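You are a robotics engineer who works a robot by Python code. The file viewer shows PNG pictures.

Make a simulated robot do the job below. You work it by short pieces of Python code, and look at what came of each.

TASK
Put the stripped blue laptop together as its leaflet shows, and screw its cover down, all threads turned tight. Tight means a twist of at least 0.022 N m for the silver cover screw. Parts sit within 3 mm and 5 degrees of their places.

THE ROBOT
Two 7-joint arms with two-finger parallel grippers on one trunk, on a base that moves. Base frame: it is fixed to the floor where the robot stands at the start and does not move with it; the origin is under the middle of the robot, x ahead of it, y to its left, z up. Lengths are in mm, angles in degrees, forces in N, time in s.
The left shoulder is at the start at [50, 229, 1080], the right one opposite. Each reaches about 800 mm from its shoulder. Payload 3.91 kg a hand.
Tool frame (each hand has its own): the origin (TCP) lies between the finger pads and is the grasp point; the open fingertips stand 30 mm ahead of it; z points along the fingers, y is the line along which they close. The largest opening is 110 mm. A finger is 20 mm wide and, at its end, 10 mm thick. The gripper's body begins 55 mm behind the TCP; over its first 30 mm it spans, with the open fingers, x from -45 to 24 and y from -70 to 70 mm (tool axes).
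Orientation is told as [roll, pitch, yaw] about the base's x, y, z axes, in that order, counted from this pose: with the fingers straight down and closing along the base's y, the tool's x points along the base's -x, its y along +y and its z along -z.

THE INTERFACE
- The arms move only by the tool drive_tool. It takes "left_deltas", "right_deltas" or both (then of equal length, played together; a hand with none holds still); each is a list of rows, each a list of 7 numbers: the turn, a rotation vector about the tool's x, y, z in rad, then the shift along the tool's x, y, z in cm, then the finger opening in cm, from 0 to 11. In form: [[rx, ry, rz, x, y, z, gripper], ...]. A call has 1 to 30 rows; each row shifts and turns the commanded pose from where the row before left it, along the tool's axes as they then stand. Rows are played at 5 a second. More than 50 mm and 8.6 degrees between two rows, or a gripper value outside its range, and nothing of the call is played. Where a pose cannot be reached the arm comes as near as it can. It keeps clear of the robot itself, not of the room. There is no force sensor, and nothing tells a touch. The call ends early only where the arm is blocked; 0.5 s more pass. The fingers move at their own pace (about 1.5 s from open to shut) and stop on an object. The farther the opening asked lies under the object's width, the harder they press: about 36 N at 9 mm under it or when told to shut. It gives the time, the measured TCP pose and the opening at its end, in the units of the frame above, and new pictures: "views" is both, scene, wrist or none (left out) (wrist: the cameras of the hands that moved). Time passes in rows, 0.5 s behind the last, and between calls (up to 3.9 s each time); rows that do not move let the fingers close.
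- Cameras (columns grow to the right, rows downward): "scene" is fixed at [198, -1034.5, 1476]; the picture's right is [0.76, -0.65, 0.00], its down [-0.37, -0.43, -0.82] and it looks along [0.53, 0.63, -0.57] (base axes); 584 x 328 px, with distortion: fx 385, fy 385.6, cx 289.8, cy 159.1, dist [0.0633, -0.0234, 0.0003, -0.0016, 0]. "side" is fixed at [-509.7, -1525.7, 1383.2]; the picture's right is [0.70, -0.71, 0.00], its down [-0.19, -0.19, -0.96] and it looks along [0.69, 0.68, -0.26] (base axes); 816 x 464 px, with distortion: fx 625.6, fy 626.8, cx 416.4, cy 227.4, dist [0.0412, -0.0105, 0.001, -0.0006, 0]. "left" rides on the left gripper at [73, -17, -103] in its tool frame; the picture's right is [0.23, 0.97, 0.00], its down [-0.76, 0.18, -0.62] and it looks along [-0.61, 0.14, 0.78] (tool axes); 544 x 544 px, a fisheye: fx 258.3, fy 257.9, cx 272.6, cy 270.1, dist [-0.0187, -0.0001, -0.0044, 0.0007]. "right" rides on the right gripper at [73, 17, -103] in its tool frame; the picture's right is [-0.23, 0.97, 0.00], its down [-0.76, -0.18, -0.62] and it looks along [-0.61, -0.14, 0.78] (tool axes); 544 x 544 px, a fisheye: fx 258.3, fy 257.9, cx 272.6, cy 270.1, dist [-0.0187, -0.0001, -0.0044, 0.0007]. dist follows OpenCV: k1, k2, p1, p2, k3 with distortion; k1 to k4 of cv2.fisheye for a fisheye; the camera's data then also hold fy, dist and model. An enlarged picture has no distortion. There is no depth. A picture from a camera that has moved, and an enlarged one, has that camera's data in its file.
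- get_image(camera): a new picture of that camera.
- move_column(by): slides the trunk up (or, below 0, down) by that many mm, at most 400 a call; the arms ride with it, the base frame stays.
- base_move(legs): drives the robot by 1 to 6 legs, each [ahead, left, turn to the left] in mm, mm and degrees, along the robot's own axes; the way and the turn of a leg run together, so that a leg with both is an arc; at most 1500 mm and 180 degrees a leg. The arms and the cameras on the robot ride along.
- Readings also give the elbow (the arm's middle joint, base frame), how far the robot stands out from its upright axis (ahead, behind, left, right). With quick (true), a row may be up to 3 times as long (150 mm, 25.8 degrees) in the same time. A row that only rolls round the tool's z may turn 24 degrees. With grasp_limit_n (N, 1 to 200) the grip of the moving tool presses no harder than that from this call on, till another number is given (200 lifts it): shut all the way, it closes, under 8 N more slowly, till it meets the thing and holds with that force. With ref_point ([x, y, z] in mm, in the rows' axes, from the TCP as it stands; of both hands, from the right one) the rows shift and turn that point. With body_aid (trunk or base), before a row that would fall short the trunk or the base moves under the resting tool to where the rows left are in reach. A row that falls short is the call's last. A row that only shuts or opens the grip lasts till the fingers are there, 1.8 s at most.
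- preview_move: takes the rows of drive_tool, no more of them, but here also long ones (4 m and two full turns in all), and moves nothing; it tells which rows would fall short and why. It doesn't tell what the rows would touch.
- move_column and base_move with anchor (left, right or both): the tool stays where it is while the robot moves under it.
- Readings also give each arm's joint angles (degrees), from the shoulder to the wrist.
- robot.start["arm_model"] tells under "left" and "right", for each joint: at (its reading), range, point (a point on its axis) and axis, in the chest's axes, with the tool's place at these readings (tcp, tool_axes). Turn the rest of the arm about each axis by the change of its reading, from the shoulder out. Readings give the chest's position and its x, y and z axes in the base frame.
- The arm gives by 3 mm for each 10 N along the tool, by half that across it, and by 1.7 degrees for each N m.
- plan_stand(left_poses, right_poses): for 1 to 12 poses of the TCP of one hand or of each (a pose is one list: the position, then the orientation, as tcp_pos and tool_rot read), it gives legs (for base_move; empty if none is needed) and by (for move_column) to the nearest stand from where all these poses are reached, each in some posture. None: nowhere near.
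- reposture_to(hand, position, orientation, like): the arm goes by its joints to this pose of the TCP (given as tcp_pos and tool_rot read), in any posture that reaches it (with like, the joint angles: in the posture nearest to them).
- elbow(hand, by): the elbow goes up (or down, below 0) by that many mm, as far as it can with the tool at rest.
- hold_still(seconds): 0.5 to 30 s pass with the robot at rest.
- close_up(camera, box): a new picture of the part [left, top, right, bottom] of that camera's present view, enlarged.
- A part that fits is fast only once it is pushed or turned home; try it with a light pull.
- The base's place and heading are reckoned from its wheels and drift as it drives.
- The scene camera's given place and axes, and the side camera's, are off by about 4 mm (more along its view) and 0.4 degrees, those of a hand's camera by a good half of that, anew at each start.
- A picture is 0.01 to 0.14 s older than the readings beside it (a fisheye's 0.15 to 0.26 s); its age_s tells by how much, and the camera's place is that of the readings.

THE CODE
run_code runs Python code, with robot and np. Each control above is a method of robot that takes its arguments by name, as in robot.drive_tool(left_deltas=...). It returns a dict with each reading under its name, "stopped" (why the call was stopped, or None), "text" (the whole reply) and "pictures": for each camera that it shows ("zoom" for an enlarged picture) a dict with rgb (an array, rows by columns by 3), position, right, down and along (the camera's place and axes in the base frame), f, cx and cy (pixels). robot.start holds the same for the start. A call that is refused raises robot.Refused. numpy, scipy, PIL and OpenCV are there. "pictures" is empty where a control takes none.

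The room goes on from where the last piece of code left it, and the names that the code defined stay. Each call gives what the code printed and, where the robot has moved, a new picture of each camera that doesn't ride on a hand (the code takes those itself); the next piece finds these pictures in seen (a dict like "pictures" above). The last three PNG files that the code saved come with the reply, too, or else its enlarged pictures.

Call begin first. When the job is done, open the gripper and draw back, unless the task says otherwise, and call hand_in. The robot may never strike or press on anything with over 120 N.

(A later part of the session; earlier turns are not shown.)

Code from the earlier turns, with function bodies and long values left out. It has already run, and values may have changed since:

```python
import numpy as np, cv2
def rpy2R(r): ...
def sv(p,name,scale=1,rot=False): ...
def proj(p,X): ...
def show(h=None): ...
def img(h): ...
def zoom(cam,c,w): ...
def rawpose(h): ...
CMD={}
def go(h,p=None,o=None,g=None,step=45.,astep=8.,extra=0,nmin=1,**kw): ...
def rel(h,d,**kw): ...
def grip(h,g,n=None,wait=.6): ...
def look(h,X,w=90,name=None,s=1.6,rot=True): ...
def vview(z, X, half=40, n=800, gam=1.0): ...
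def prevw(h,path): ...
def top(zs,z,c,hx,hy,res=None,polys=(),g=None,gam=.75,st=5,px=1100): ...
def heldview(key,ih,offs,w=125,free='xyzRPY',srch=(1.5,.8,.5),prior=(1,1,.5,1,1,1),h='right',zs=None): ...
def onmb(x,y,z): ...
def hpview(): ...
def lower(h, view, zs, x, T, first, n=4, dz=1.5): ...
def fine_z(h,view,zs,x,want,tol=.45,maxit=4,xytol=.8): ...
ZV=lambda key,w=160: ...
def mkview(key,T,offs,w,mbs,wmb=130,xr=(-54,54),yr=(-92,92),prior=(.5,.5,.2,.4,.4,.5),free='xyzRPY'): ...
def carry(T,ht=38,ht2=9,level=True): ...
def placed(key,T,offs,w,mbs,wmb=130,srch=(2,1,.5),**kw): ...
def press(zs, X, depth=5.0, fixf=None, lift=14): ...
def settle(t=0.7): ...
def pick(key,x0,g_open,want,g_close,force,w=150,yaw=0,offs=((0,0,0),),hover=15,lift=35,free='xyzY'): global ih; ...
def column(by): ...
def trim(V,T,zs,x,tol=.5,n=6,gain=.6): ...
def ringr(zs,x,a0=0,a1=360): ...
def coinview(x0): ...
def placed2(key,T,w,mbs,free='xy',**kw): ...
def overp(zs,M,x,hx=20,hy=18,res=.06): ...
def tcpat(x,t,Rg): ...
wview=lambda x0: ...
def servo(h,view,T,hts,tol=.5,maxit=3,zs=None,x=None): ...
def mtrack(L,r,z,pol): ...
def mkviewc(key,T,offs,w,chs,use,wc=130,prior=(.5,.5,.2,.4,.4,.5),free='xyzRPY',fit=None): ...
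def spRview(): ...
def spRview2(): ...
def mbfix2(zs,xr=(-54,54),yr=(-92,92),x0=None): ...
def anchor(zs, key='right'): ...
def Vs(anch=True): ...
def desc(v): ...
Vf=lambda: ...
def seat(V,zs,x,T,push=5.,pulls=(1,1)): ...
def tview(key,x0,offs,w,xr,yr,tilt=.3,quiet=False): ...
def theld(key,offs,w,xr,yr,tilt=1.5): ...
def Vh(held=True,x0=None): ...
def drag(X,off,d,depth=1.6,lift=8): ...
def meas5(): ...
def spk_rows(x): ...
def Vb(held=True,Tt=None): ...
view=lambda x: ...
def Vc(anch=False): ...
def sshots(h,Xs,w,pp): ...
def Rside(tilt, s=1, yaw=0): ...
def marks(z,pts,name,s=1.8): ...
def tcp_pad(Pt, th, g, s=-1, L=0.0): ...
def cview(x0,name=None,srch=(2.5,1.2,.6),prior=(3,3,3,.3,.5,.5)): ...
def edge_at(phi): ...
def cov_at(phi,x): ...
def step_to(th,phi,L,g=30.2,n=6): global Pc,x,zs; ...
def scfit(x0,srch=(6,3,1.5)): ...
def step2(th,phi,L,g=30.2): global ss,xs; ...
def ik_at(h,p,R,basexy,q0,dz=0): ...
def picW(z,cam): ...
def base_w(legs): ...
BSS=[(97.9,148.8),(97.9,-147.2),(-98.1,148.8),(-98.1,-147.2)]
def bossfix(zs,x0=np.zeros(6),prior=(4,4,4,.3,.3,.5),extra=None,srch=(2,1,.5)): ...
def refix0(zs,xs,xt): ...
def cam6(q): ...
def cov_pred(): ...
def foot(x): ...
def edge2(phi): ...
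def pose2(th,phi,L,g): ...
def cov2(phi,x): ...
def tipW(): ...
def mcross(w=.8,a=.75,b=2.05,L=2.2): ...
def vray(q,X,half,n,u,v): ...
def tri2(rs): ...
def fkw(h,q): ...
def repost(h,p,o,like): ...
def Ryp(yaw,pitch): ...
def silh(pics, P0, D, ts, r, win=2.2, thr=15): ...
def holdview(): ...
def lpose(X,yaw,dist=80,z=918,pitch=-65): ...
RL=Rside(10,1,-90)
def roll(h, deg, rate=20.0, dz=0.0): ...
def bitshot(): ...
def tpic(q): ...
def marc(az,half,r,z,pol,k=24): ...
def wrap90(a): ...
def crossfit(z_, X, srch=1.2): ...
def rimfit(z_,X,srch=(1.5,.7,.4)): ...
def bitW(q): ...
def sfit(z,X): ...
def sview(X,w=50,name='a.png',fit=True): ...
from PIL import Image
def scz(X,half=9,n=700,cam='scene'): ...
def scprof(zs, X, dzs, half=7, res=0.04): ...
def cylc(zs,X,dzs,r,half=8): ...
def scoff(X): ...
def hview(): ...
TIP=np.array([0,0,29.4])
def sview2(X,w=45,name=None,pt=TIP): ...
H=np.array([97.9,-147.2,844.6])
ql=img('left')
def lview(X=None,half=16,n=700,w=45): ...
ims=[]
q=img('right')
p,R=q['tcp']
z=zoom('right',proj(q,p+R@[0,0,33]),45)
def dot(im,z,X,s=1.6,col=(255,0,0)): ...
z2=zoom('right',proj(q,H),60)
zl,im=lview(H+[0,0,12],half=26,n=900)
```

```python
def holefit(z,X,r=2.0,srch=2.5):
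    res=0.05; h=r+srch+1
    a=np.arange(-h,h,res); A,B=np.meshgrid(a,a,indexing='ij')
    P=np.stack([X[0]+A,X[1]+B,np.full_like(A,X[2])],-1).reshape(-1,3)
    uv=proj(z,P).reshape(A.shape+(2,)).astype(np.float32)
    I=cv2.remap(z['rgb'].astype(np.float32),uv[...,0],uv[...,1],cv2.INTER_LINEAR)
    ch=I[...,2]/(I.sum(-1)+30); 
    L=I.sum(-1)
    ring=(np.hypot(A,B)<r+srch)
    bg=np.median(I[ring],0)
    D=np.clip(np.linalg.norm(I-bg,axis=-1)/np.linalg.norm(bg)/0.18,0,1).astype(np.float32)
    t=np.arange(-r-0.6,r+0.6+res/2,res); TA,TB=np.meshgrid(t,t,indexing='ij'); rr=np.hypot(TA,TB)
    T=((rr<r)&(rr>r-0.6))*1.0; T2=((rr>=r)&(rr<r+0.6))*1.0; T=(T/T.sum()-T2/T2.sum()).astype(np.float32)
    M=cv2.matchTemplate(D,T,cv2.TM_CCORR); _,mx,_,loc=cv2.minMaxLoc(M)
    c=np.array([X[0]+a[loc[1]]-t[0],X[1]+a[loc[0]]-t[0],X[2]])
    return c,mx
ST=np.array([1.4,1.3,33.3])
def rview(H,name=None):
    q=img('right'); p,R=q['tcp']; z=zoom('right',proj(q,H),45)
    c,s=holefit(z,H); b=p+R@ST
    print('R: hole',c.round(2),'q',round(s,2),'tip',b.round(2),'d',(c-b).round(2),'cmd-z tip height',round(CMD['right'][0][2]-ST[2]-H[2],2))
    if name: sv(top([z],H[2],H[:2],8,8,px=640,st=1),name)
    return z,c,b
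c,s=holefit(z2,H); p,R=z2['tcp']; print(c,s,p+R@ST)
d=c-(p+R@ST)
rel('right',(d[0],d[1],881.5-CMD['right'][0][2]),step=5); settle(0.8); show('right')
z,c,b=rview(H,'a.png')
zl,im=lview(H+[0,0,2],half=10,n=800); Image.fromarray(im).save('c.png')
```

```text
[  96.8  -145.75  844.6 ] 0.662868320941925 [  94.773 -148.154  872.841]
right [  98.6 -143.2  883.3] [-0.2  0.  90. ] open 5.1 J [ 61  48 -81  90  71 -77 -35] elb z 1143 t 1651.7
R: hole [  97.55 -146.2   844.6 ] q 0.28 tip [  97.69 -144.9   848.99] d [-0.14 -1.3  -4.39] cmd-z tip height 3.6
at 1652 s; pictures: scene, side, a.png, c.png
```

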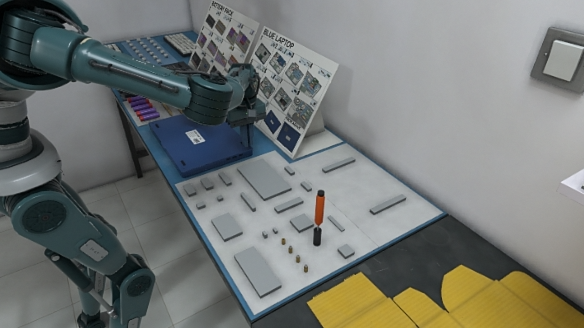

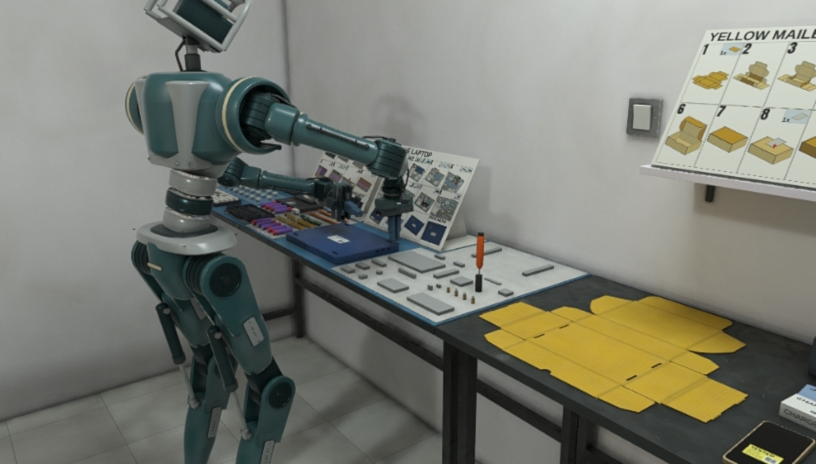

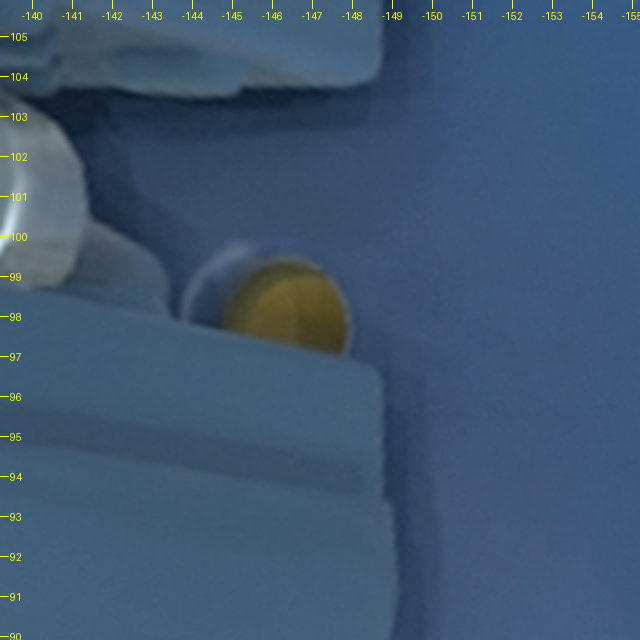

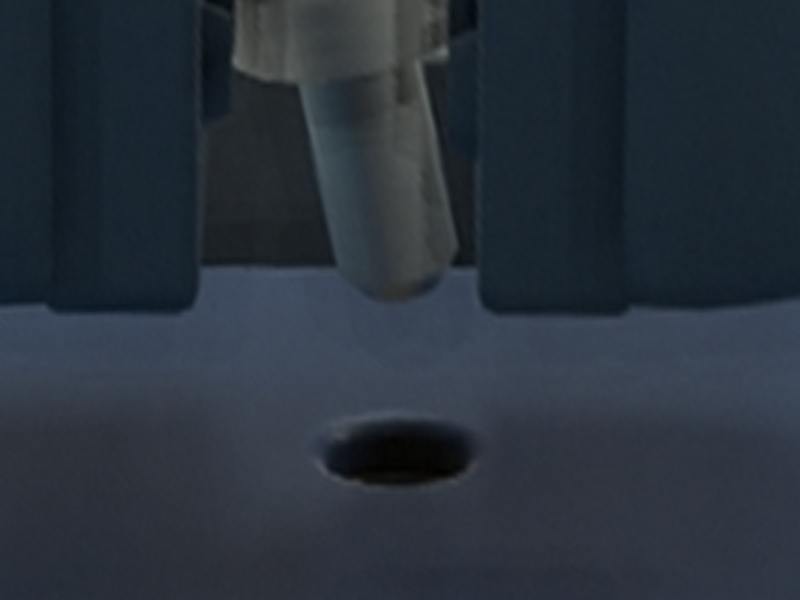

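```python
rel('right',(0,-0.7,-3.6),step=1.5); settle(0.8); show('right')
z,c,b=rview(H,'a.png')
zl,im=lview(H+[0,0,2],half=10,n=800); Image.fromarray(im).save('c.png'); print(CMD['right'][0])
```

```text
right [  98.7 -145.4  878.7] [-0.2  0.  90. ] open 5.1 J [ 61  48 -81  89  71 -77 -35] elb z 1142 t 1653.4
R: hole [  96.4  -149.55  844.6 ] q 0.25 tip [  98.05 -145.76  846.23] d [-1.65 -3.79 -1.63] cmd-z tip height -0.0
[  99.927 -145.496  877.9  ]
at 1653 s; pictures: scene, side, a.png, c.png
```

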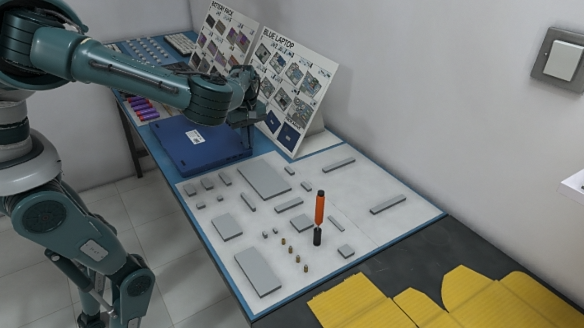

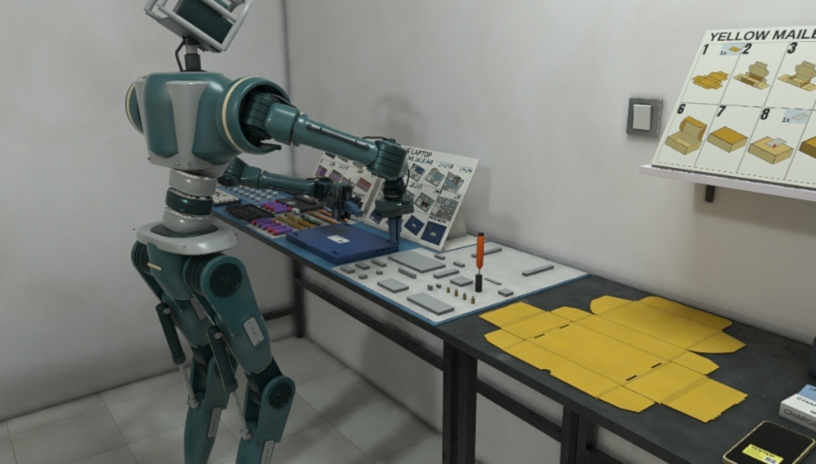

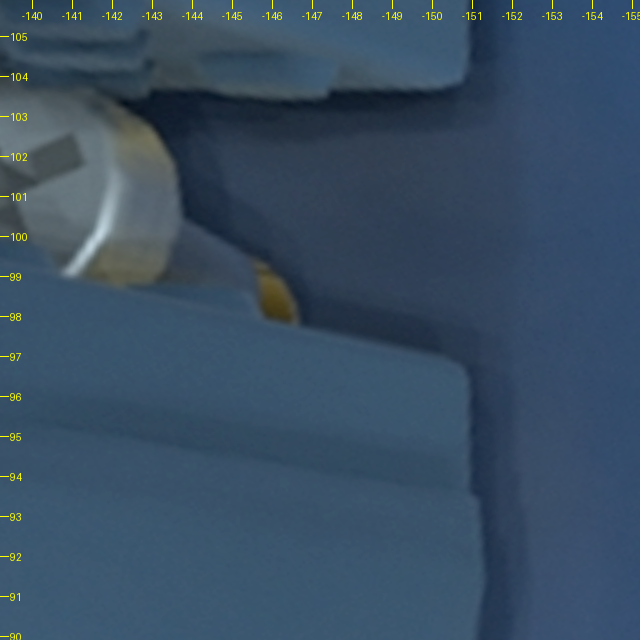

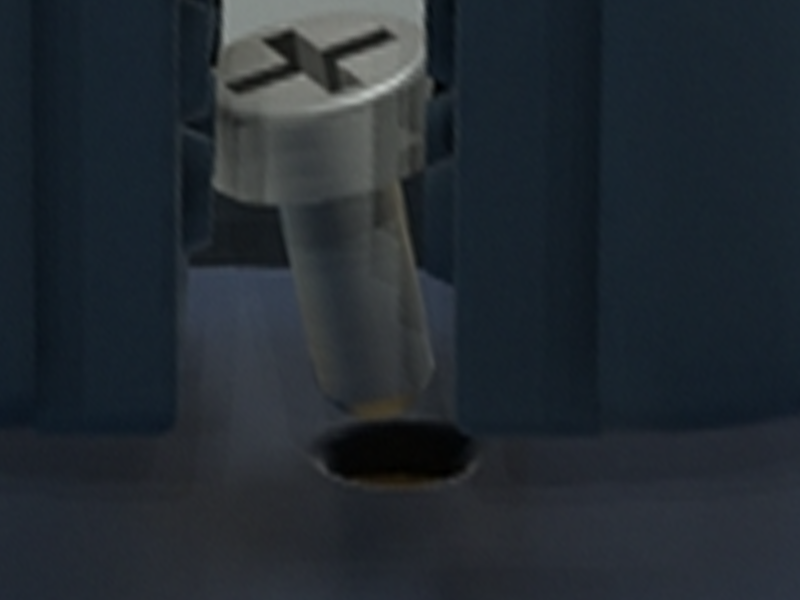

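```python
rel('right',(-0.35,0.55,0),step=1.5); settle(0.8)
z,c,b=rview(H,'a.png')
zl,im=lview(H+[0,0,2],half=10,n=800); Image.fromarray(im).save('c.png'); print(CMD['right'][0])
```

```text
R: hole [  96.4  -149.55  844.6 ] q 0.25 tip [  98.05 -145.76  846.23] d [-1.65 -3.79 -1.63] cmd-z tip height -0.0
[  99.577 -144.946  877.9  ]
at 1655 s; pictures: scene, side, a.png, c.png
```

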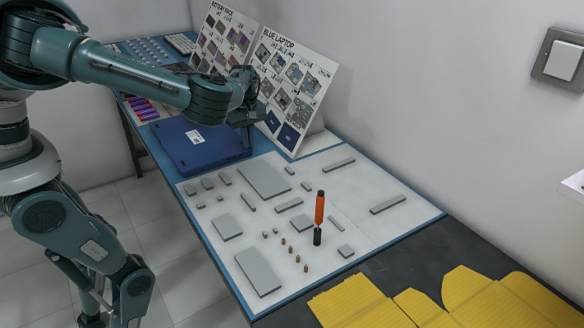

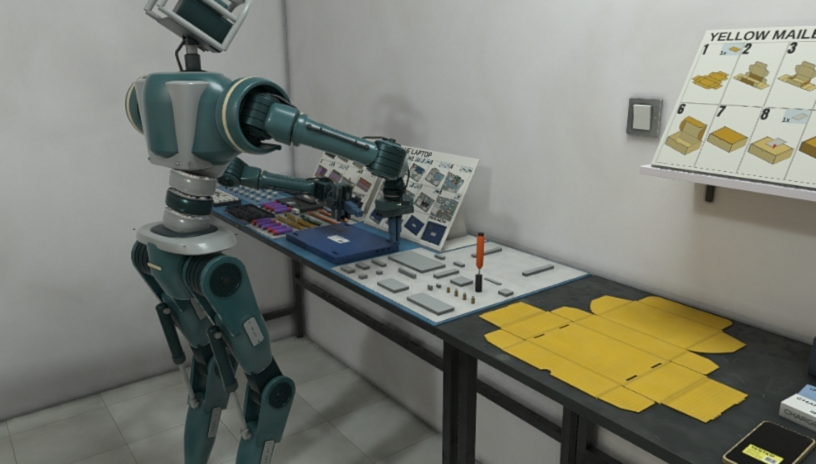

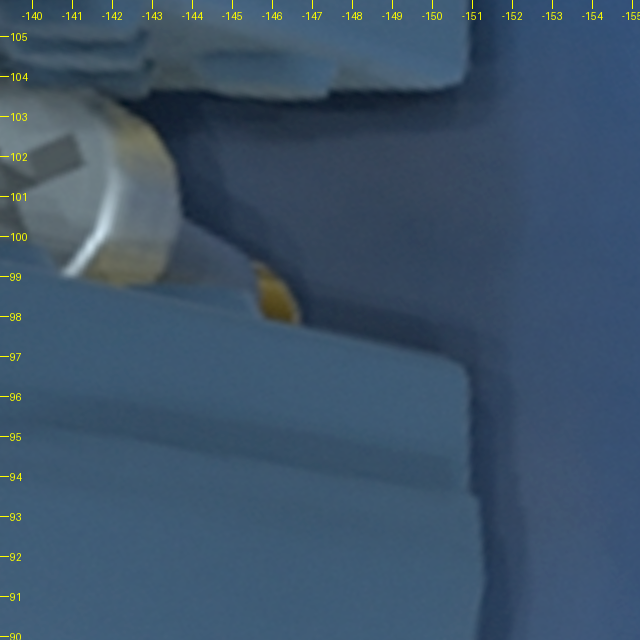

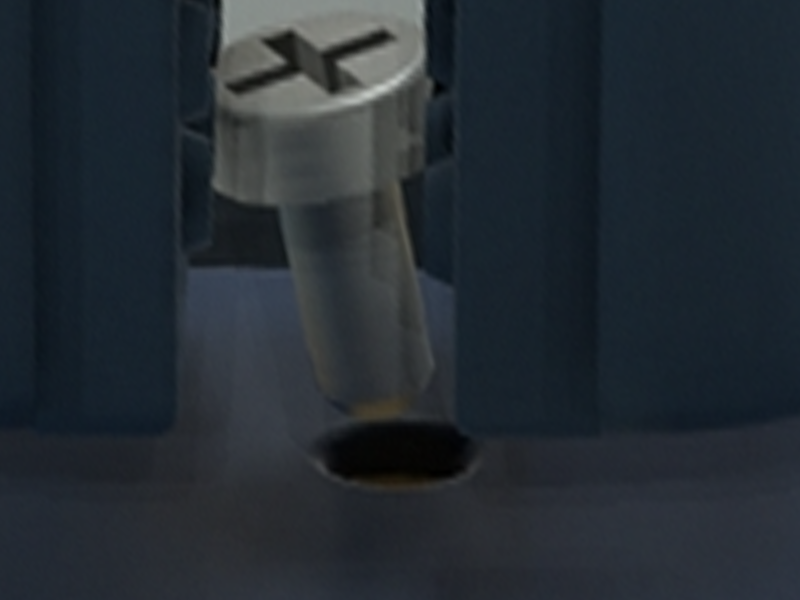

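```python
rel('right',(-0.15,0.3,0)); rel('right',(0,0,-1.2),step=0.6); settle(0.8)
z,c,b=rview(H,'a.png')
zl,im=lview(H+[0,0,2],half=10,n=800); Image.fromarray(im).save('c.png'); print(CMD['right'][0])
```

```text
R: hole [  95.9 -150.1  844.6] q 0.15 tip [  97.68 -145.43  843.08] d [-1.78 -4.67  1.52] cmd-z tip height -1.2
[  99.427 -144.646  876.7  ]
at 1657 s; pictures: scene, side, a.png, c.png
```

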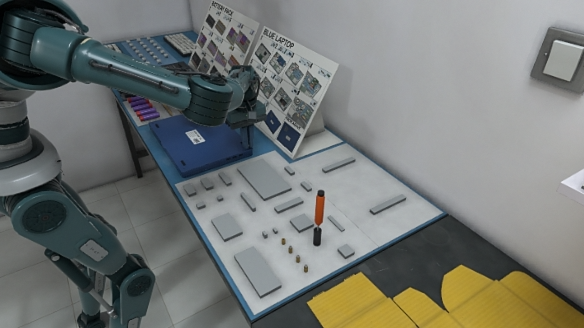

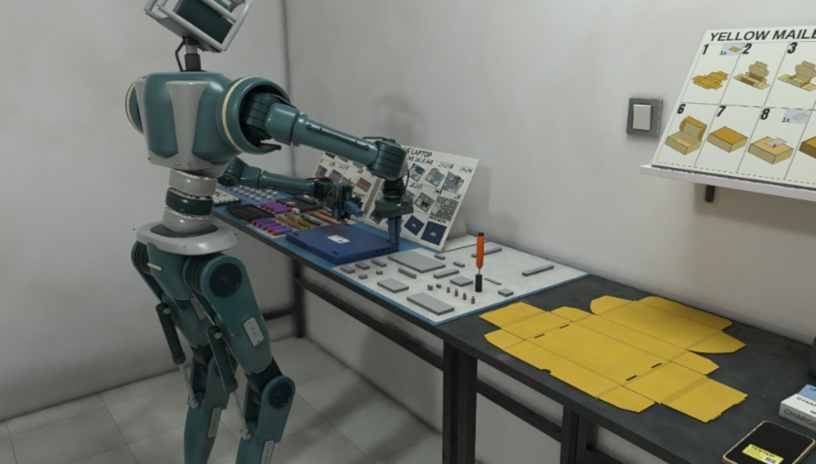

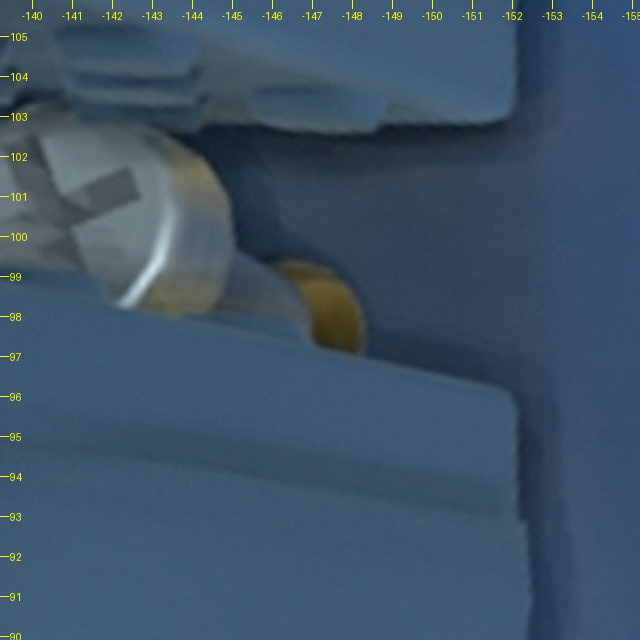

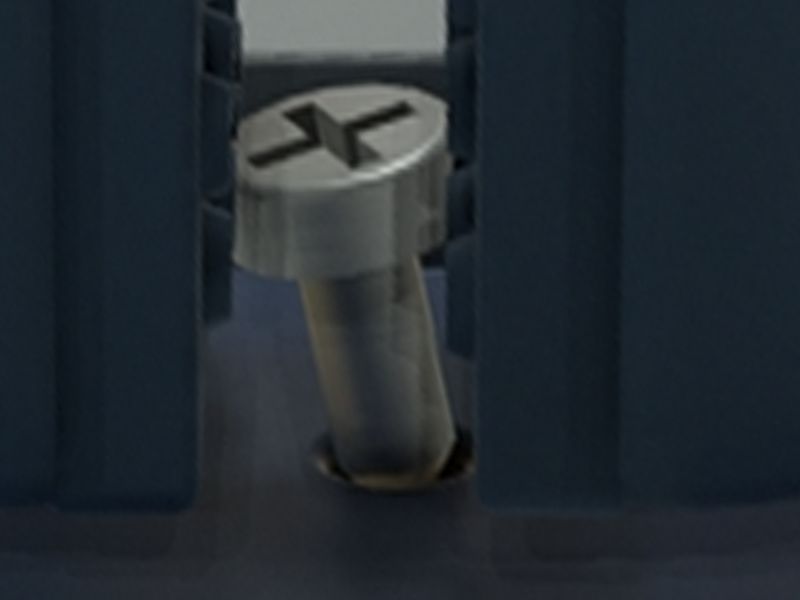

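```python
rel('right',(-0.2,0,-1.4),step=0.5); settle(0.8); show('right')
zl,im=lview(H+[0,0,2],half=10,n=800); Image.fromarray(im).save('c.png'); print(CMD['right'][0])
```

```text
right [  97.6 -144.7  876.6] [-0.3 -0.  90. ] open 5.1 J [ 61  48 -81  89  70 -76 -35] elb z 1141 t 1658.4
[  99.227 -144.646  875.3  ]
at 1658 s; pictures: scene, side, c.png
```

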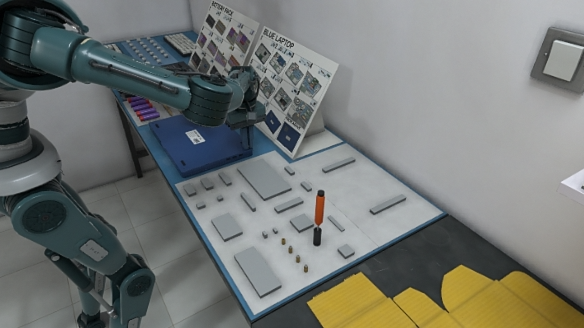

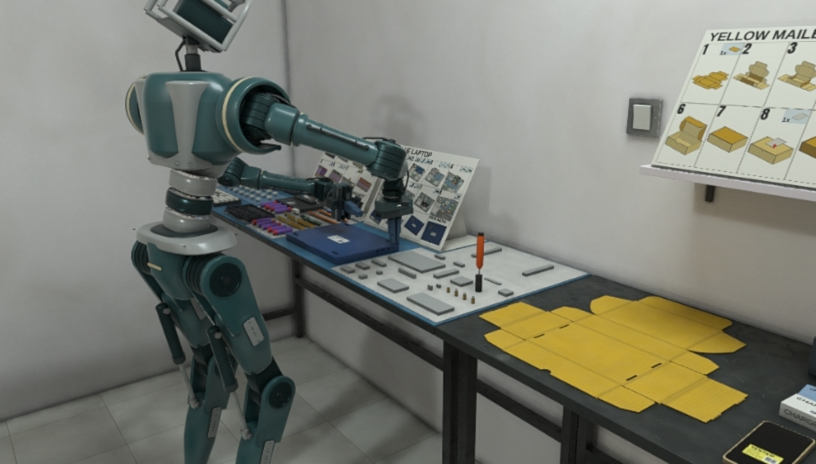

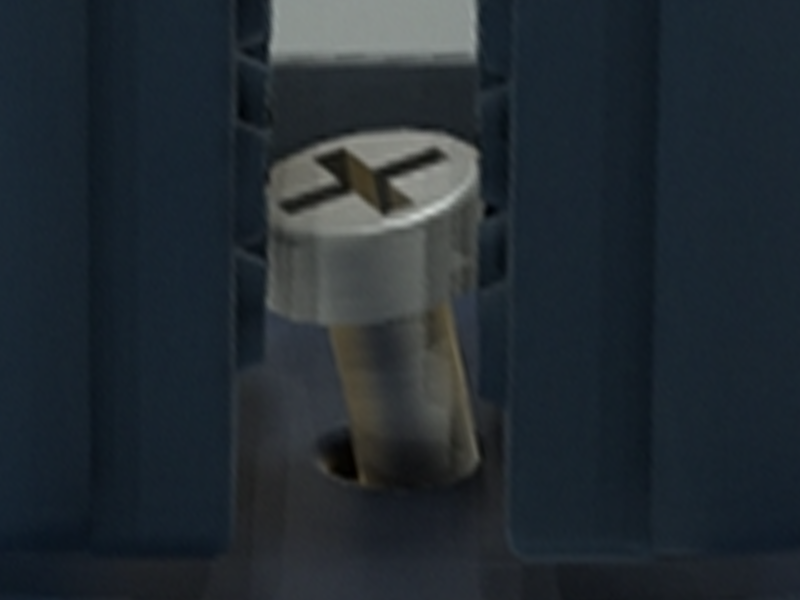

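```python
rel('right',(0.55,0,0),step=0.5); settle(0.7)
zl,im1=lview(H+[0,0,2],half=10,n=700)
rel('right',(0,0,-1.0),step=0.5); settle(0.8); show('right')
zl,im=lview(H+[0,0,2],half=10,n=700); Image.fromarray(np.hstack([im1,im])).save('c.png'); print(CMD['right'][0])
z,c,b=rview(H,'a.png')
```

```text
right [  98.8 -144.7  873.7] [-0.1 -0.2 90. ] open 5.0 J [ 60  48 -81  89  70 -76 -35] elb z 1137 t 1661.4
[  99.777 -144.646  874.3  ]
R: hole [ 100.55 -145.15  844.6 ] q 0.09 tip [  97.02 -145.09  840.74] d [ 3.53 -0.06  3.86] cmd-z tip height -3.6
at 1661 s; pictures: scene, side, c.png, a.png
```

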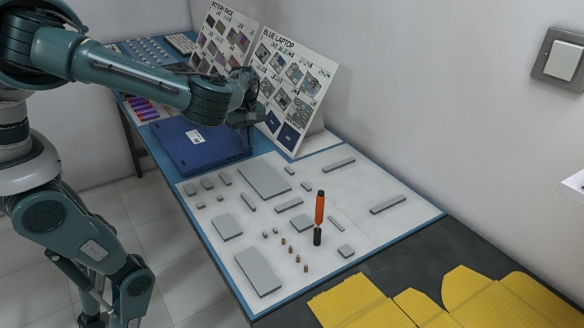

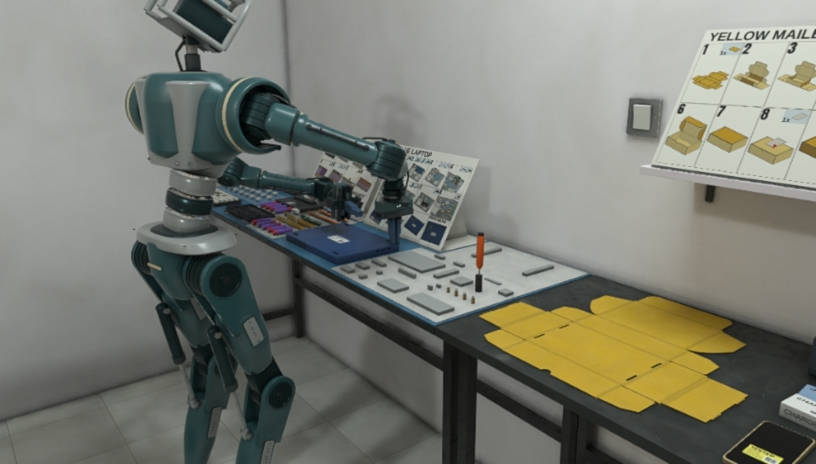

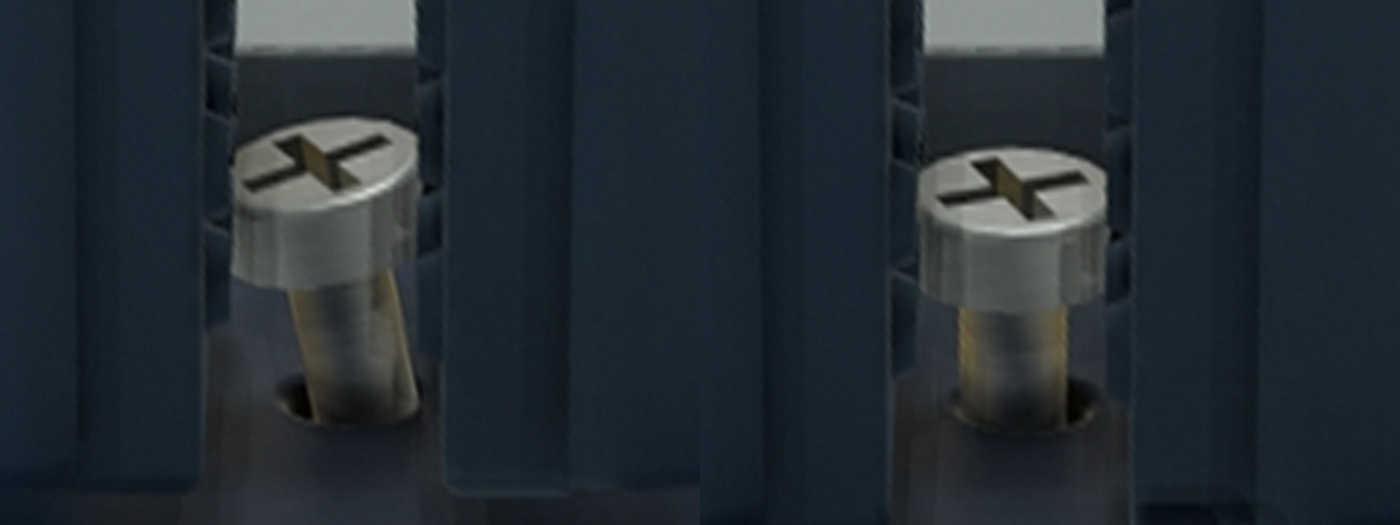

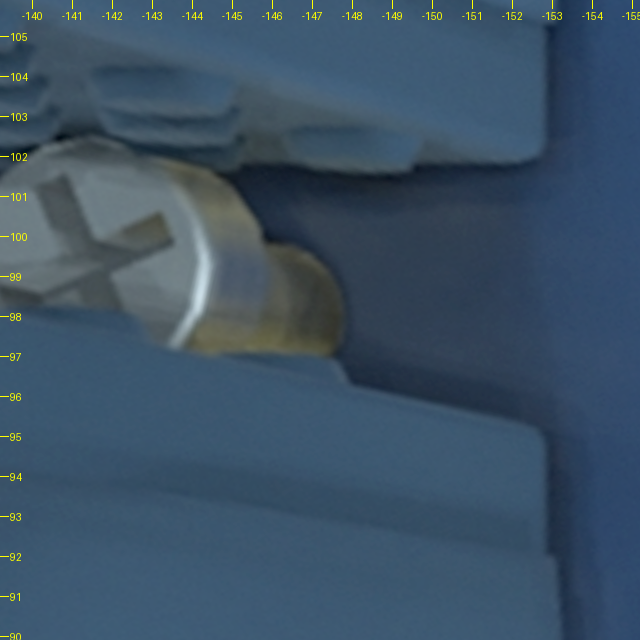

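```python
rel('right',(0,0,0.3))
grip('right',11,wait=0.9); show('right')
zl,im1=lview(H+[0,0,2],half=10,n=700)
rel('right',(0,0,2.6),step=1); settle(0.8)
zl,im=lview(H+[0,0,2],half=10,n=700); Image.fromarray(np.hstack([im1,im])).save('c.png'); print(CMD['right'][0])
q=img('right'); p,R=q['tcp']; z=zoom('right',proj(q,H),45); sv(top([z],851.1,H[:2]+[0,1],8,8,px=640,st=1),'a.png'); print(p+R@TIP)
```

```text
right [  98.9 -144.7  873.8] [-0.3 -0.1 90. ] open 11.2 J [ 61  48 -81  89  70 -76 -35] elb z 1137 t 1663.1
[  99.777 -144.646  877.2  ]
[  99.318 -144.184  848.686]
at 1665 s; pictures: scene, side, c.png, a.png
```

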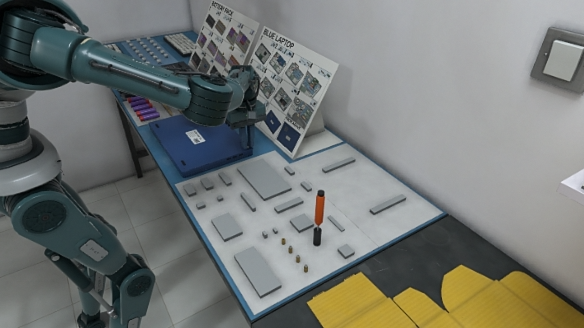

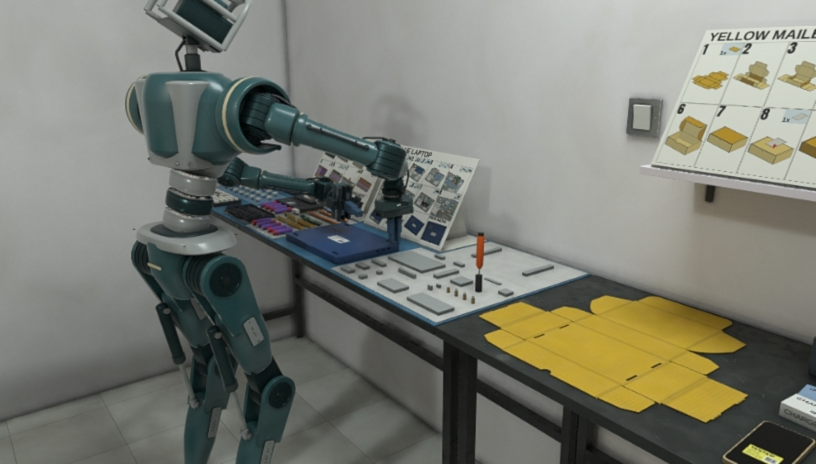

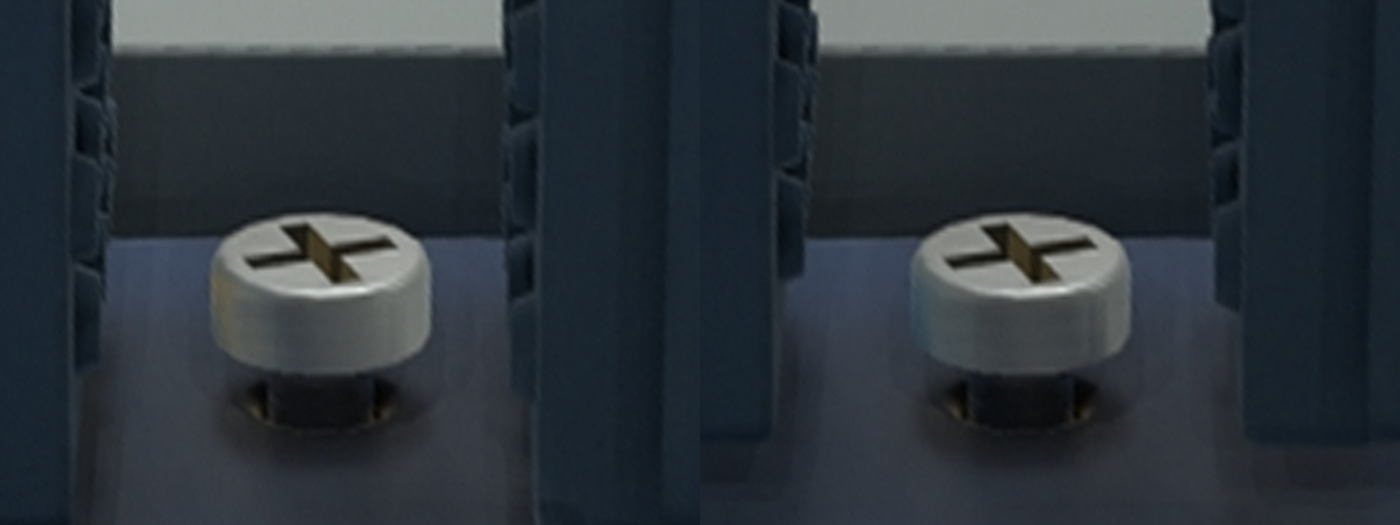

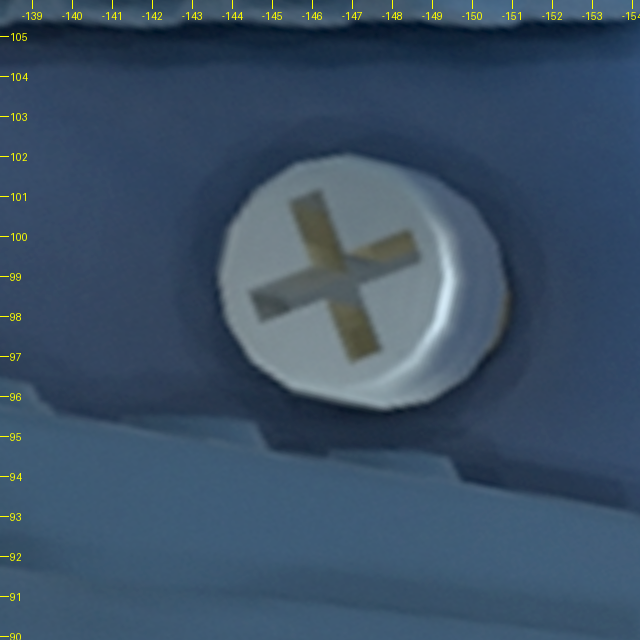

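```python
rel('right',(0,0,12),step=4); go('right',(H[0],H[1],1010),g=14,step=25)
R2=rpy2R([0,0,-8])
go('right',(60,-300,1010),rpy2R([0,0,20]),step=30); go('right',(2,-541.6,1010),R2,step=30)
go('right',(2,-541.6,925),step=20); settle(0.6); show('right')
look('scene',np.array([35,-545,960.]),150,'b',2)
XS2=np.array([2,-541.3,842.4])
z,c,b,d=sview2(XS2,60,'a.png')
```

```text
right [   1.1 -541.3  923.5] [ 0.3  0.  -7.9] open 14.2 J [ 56  97 -85  82  99 -62   5] elb z 1252 t 1676.1
cross [   0.94 -540.37  842.4 ] ang 0.3 tip [   1.6  -541.25  895.72] d [ -0.66   0.87 -53.32] d(cmd z) [-0.71  0.89] dz -0.12
at 1676 s; pictures: scene, side, b.png, a.png
```

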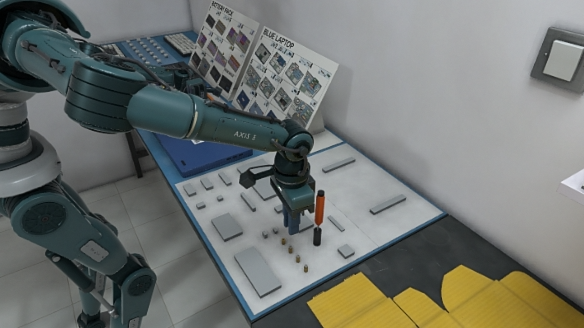

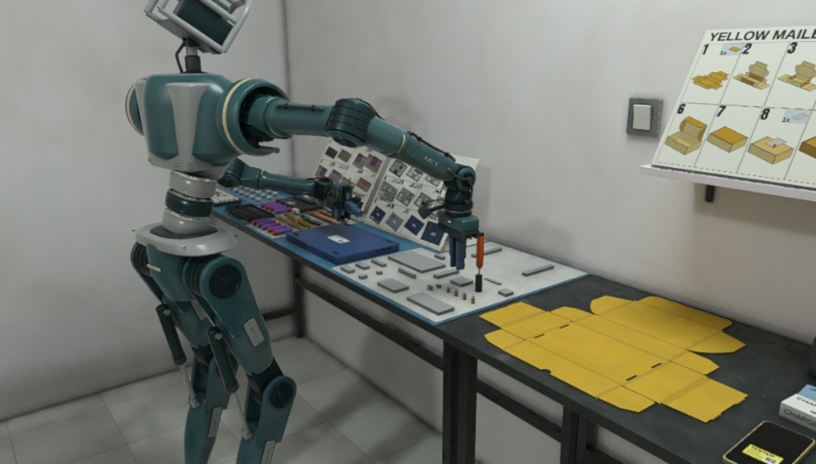

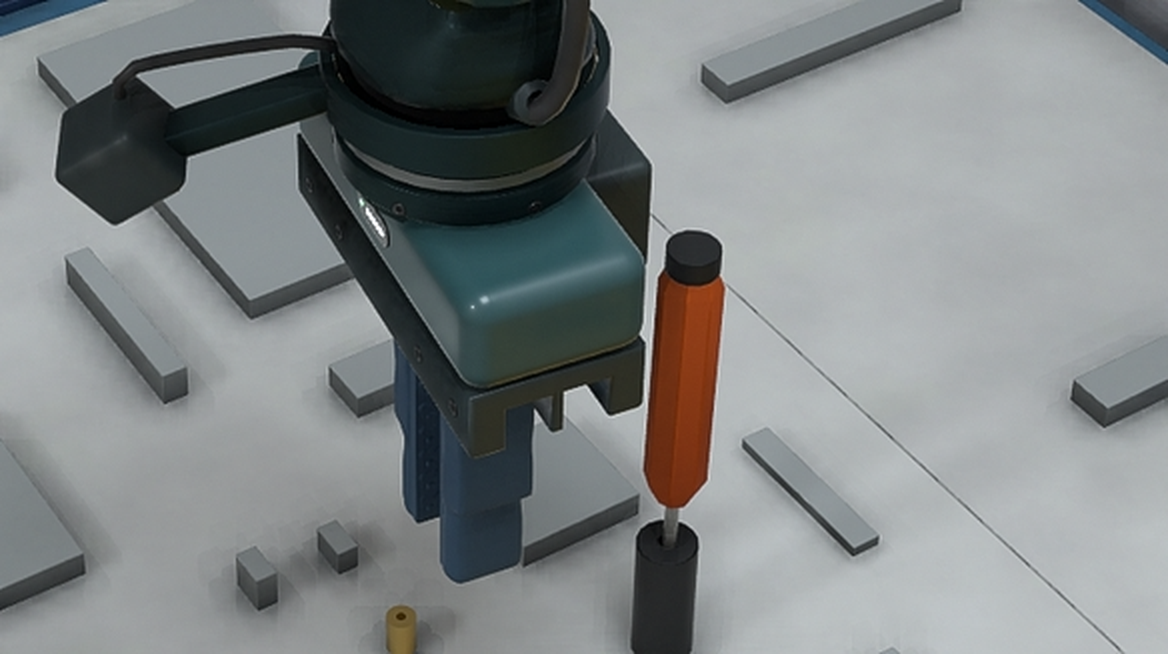

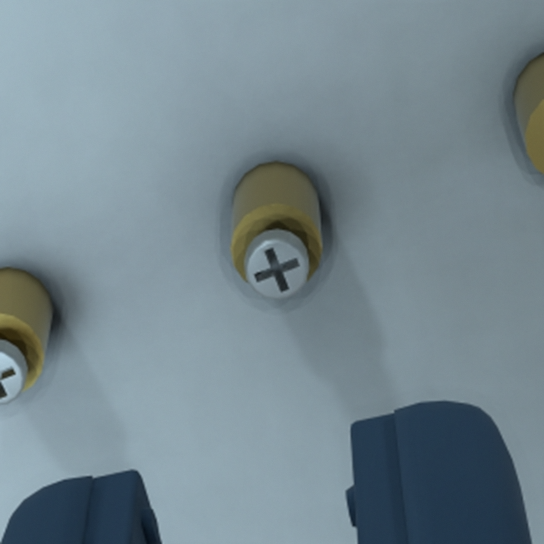

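```python
rng=np.random.default_rng(1)
def centre(X,zc,toly=0.17,tolx=0.5,n=10):
    for i in range(n):
        z,c,b,d=sview2(X,45)
        R=CMD['right'][1]; dt=R.T@np.r_[d[:2],0]
        print('   tool off',dt[:2].round(2))
        if abs(dt[1])<toly and abs(dt[0])<tolx: return z,True
        s=R@np.array([0.5*dt[0] if abs(dt[0])>0.25 else 0,0.55*dt[1],0])
        p=CMD['right'][0]+s; p[2]=zc+rng.uniform(-0.35,0.35)
        go('right',p); settle(0.7)
    return z,False
rel('right',(d[0]*0.7,d[1]*0.7,-35),step=8); settle(0.5)
look('scene',np.array([35,-545,940.]),150,'b',2)
z,c,b,d=sview2(XS2,60)
rel('right',(d[0],d[1],868.8-CMD['right'][0][2]),step=4); settle(0.8); show('right')
z,ok=centre(XS2,868.8); sv(z['rgb'],'a.png'); print(ok,CMD['right'][0])
look('scene',np.array([35,-545,920.]),150,'c',2)
```

```text
cross [   0.97 -540.07  842.4 ] ang 0.0 tip [   1.82 -540.28  860.92] d [ -0.86   0.22 -18.52] d(cmd z) [-1.    0.27] dz -0.32
right [  -0.9 -542.   869.4] [ 0.3  0.  -7.9] open 14.2 J [ 52  91 -90  77 101 -53   4] elb z 1235 t 1680.9
cross [   1.15 -540.6   842.4 ] ang 0.2 tip [   0.86 -540.98  839.36] d [0.29 0.38 3.04] d(cmd z) [0.31 0.37] dz 0.05
   tool off [-0.24  0.41]
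cross [   1.11 -540.55  842.4 ] ang 0.2 tip [   0.88 -541.1   839.36] d [0.23 0.55 3.04] d(cmd z) [0.25 0.54] dz 0.04
   tool off [-0.16  0.57]
cross [   0.52 -539.54  842.4 ] ang 0.1 tip [   1.08 -539.28  838.98] d [-0.55 -0.26  3.42] d(cmd z) [-0.16 -0.41] dz 0.74
   tool off [ 0.31 -0.39]
cross [   0.47 -539.53  842.4 ] ang -0.0 tip [   0.95 -539.32  838.97] d [-0.48 -0.22  3.43] d(cmd z) [-0.38 -0.25] dz 0.18
   tool off [ 0.39 -0.29]
cross [   0.47 -539.62  842.4 ] ang -0.0 tip [   0.97 -539.42  838.97] d [-0.5  -0.2   3.43] d(cmd z) [-0.11 -0.35] dz 0.74
   tool off [ 0.26 -0.32]
cross [   0.45 -539.53  842.4 ] ang -0.0 tip [   0.96 -539.31  838.97] d [-0.51 -0.22  3.43] d(cmd z) [-0.35 -0.28] dz 0.3
   tool off [ 0.39 -0.31]
cross [   1.06 -540.07  842.4 ] ang 0.2 tip [   0.42 -540.56  839.96] d [0.64 0.48 2.44] d(cmd z) [0.31 0.6 ] dz -0.61
   tool off [-0.39  0.6 ]
cross [   1.48 -540.14  842.4 ] ang 0.1 tip [   0.51 -539.71  840.32] d [ 0.97 -0.44  2.08] d(cmd z) [ 0.6 -0.3] dz -0.69
   tool off [-0.83 -0.25]
cross [   1.32 -540.38  842.4 ] ang -0.1 tip [   1.02 -540.15  840.23] d [ 0.29 -0.23  2.17] d(cmd z) [-0.18 -0.05] dz -0.89
   tool off [-0.08 -0.13]
True [   0.529 -540.716  868.736]
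at 1690 s; pictures: scene, side, b.png, a.png, c.png
```

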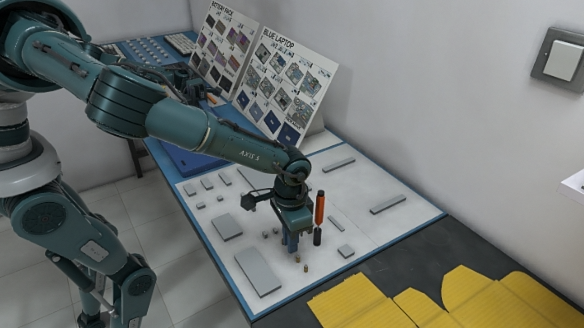

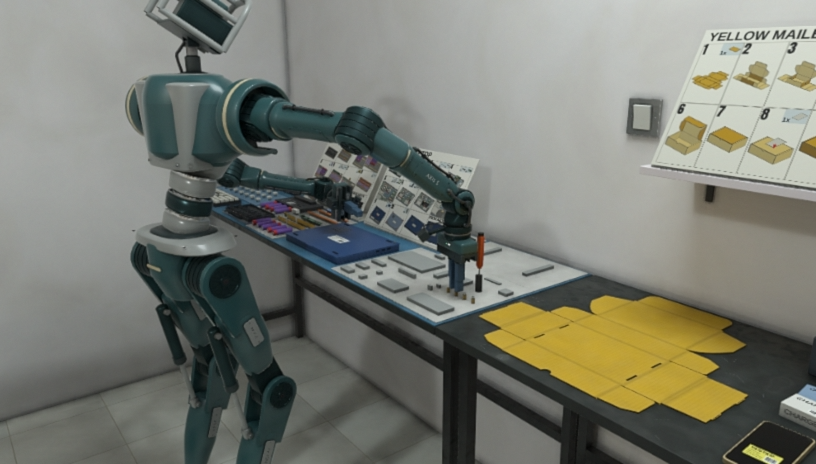

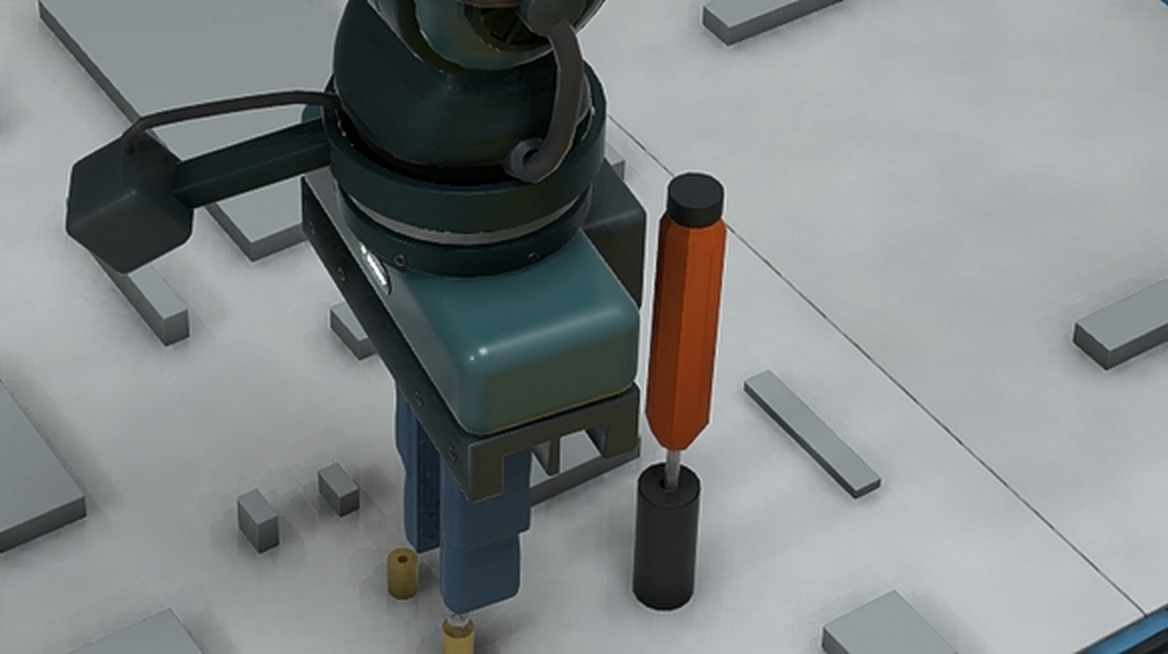

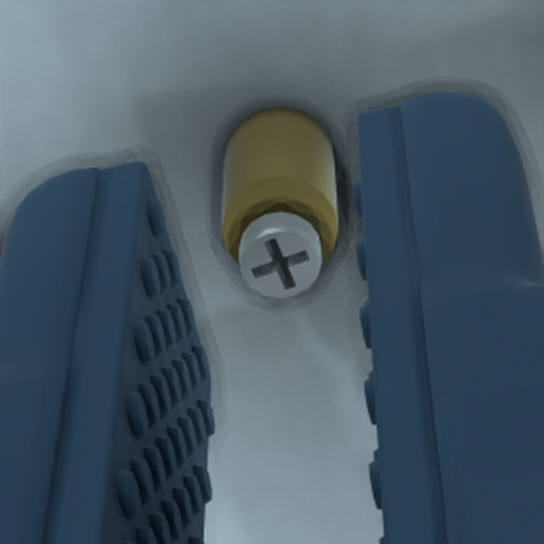

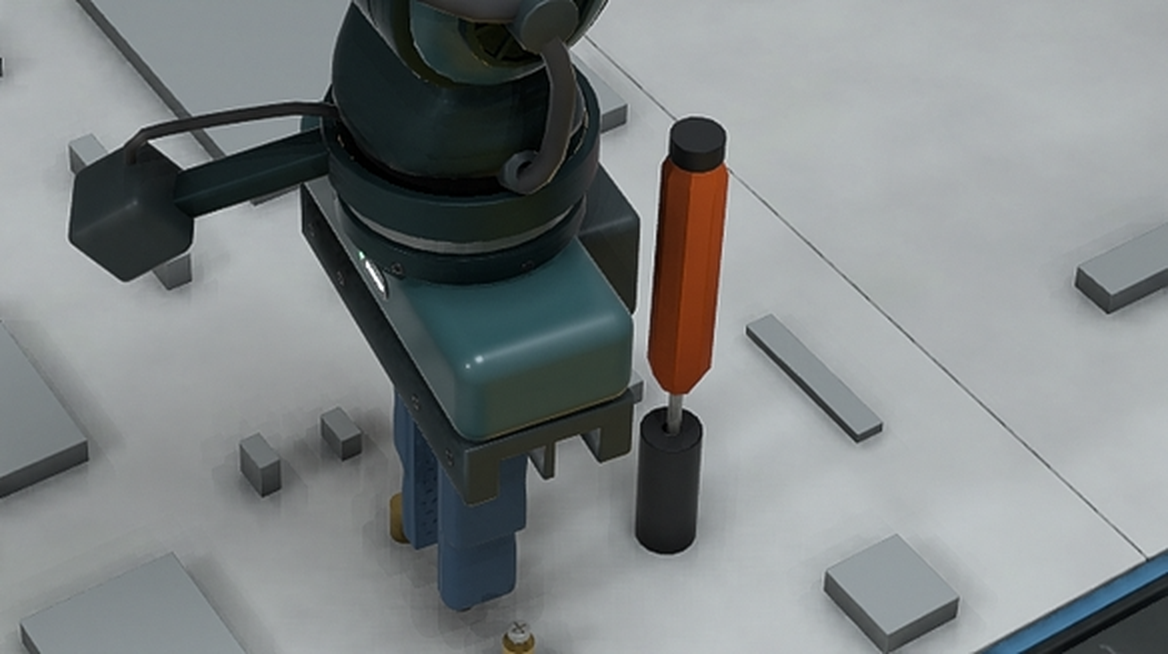

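```python
grip('right',9,25,wait=0.5); grip('right',0,25,wait=1.0); show('right')
rel('right',(0,0,8),step=1.5); rel('right',(0,0,22),step=5); settle(0.8)
q=img('right'); p,R=q['tcp']; z=zoom('right',proj(q,p+R@[0,0,30]),45); sv(z['rgb'],'a.png')
H=np.array([-98.1,-147.2,844.6])
print(prevw('left',[((H[0]-73,H[1]+105,935),RL)]))
print(prevw('right',[((2,-541,1010),R2),((-40,-350,1000),rpy2R([0,0,0])),((H[0],H[1],975),rpy2R([0,0,0])),((H[0],H[1],975),rpy2R([0,0,90])),((H[0],H[1],875),rpy2R([0,0,90]))]))
```

```text
right [   0.2 -540.2  869.2] [ 0.4  0.  -7.9] open 5.1 J [ 52  91 -89  77 101 -54   4] elb z 1236 t 1692.6
every row is in reach
None
every row is in reach
None
at 1697 s; pictures: scene, side, a.png
```

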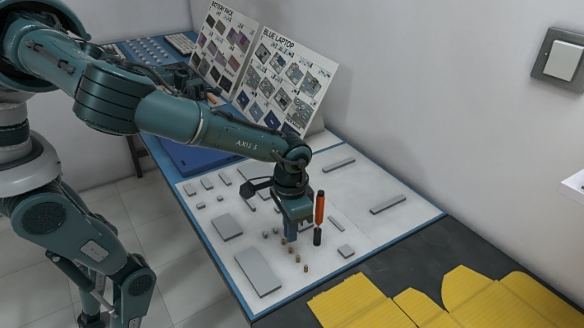

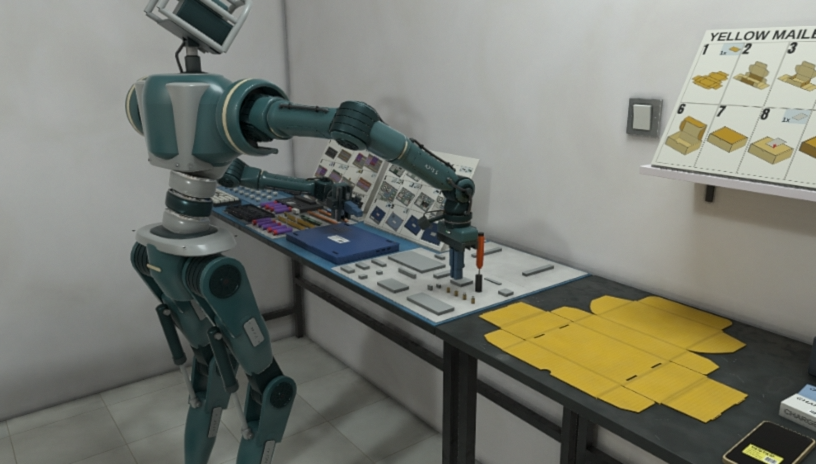

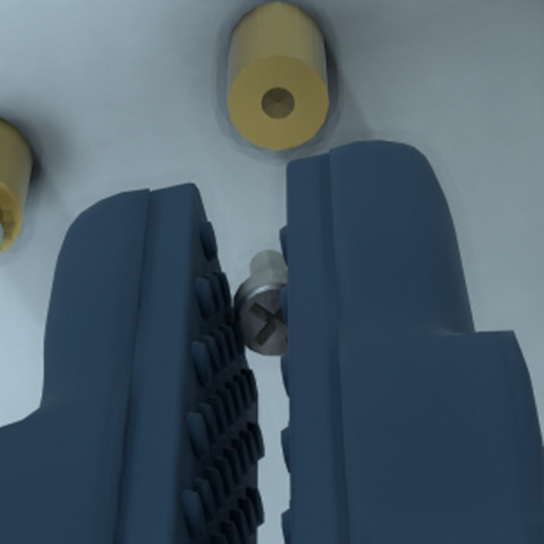

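```python
go('right',(0,-541,1010),step=15)
go('left',(H[0]-73,H[1]+105,935),RL,step=20)
go('right',(-40,-350,1000),rpy2R([0,0,0]),step=25); go('right',(H[0],H[1],972),step=25); settle(0.8); show()
z,im1=lview()
roll('right',90,rate=15); settle(0.8)
z,im2=lview(); Image.fromarray(np.hstack([im1,im2])).save('a.png')
```

```text
left [-169.8  -40.8  933.5] [  80.1    0.  -180. ] open 0.1 J [ 34  29 -82 108 -65  26   9] elb z 1009 t 1708.3
right [-102.1 -146.9  973. ] [ 0.2 -0.2  0.1] open 5.1 J [ 63  67 -82 140  70 -87  86] elb z 1183 t 1708.3
at 1711 s; pictures: scene, side, a.png
```

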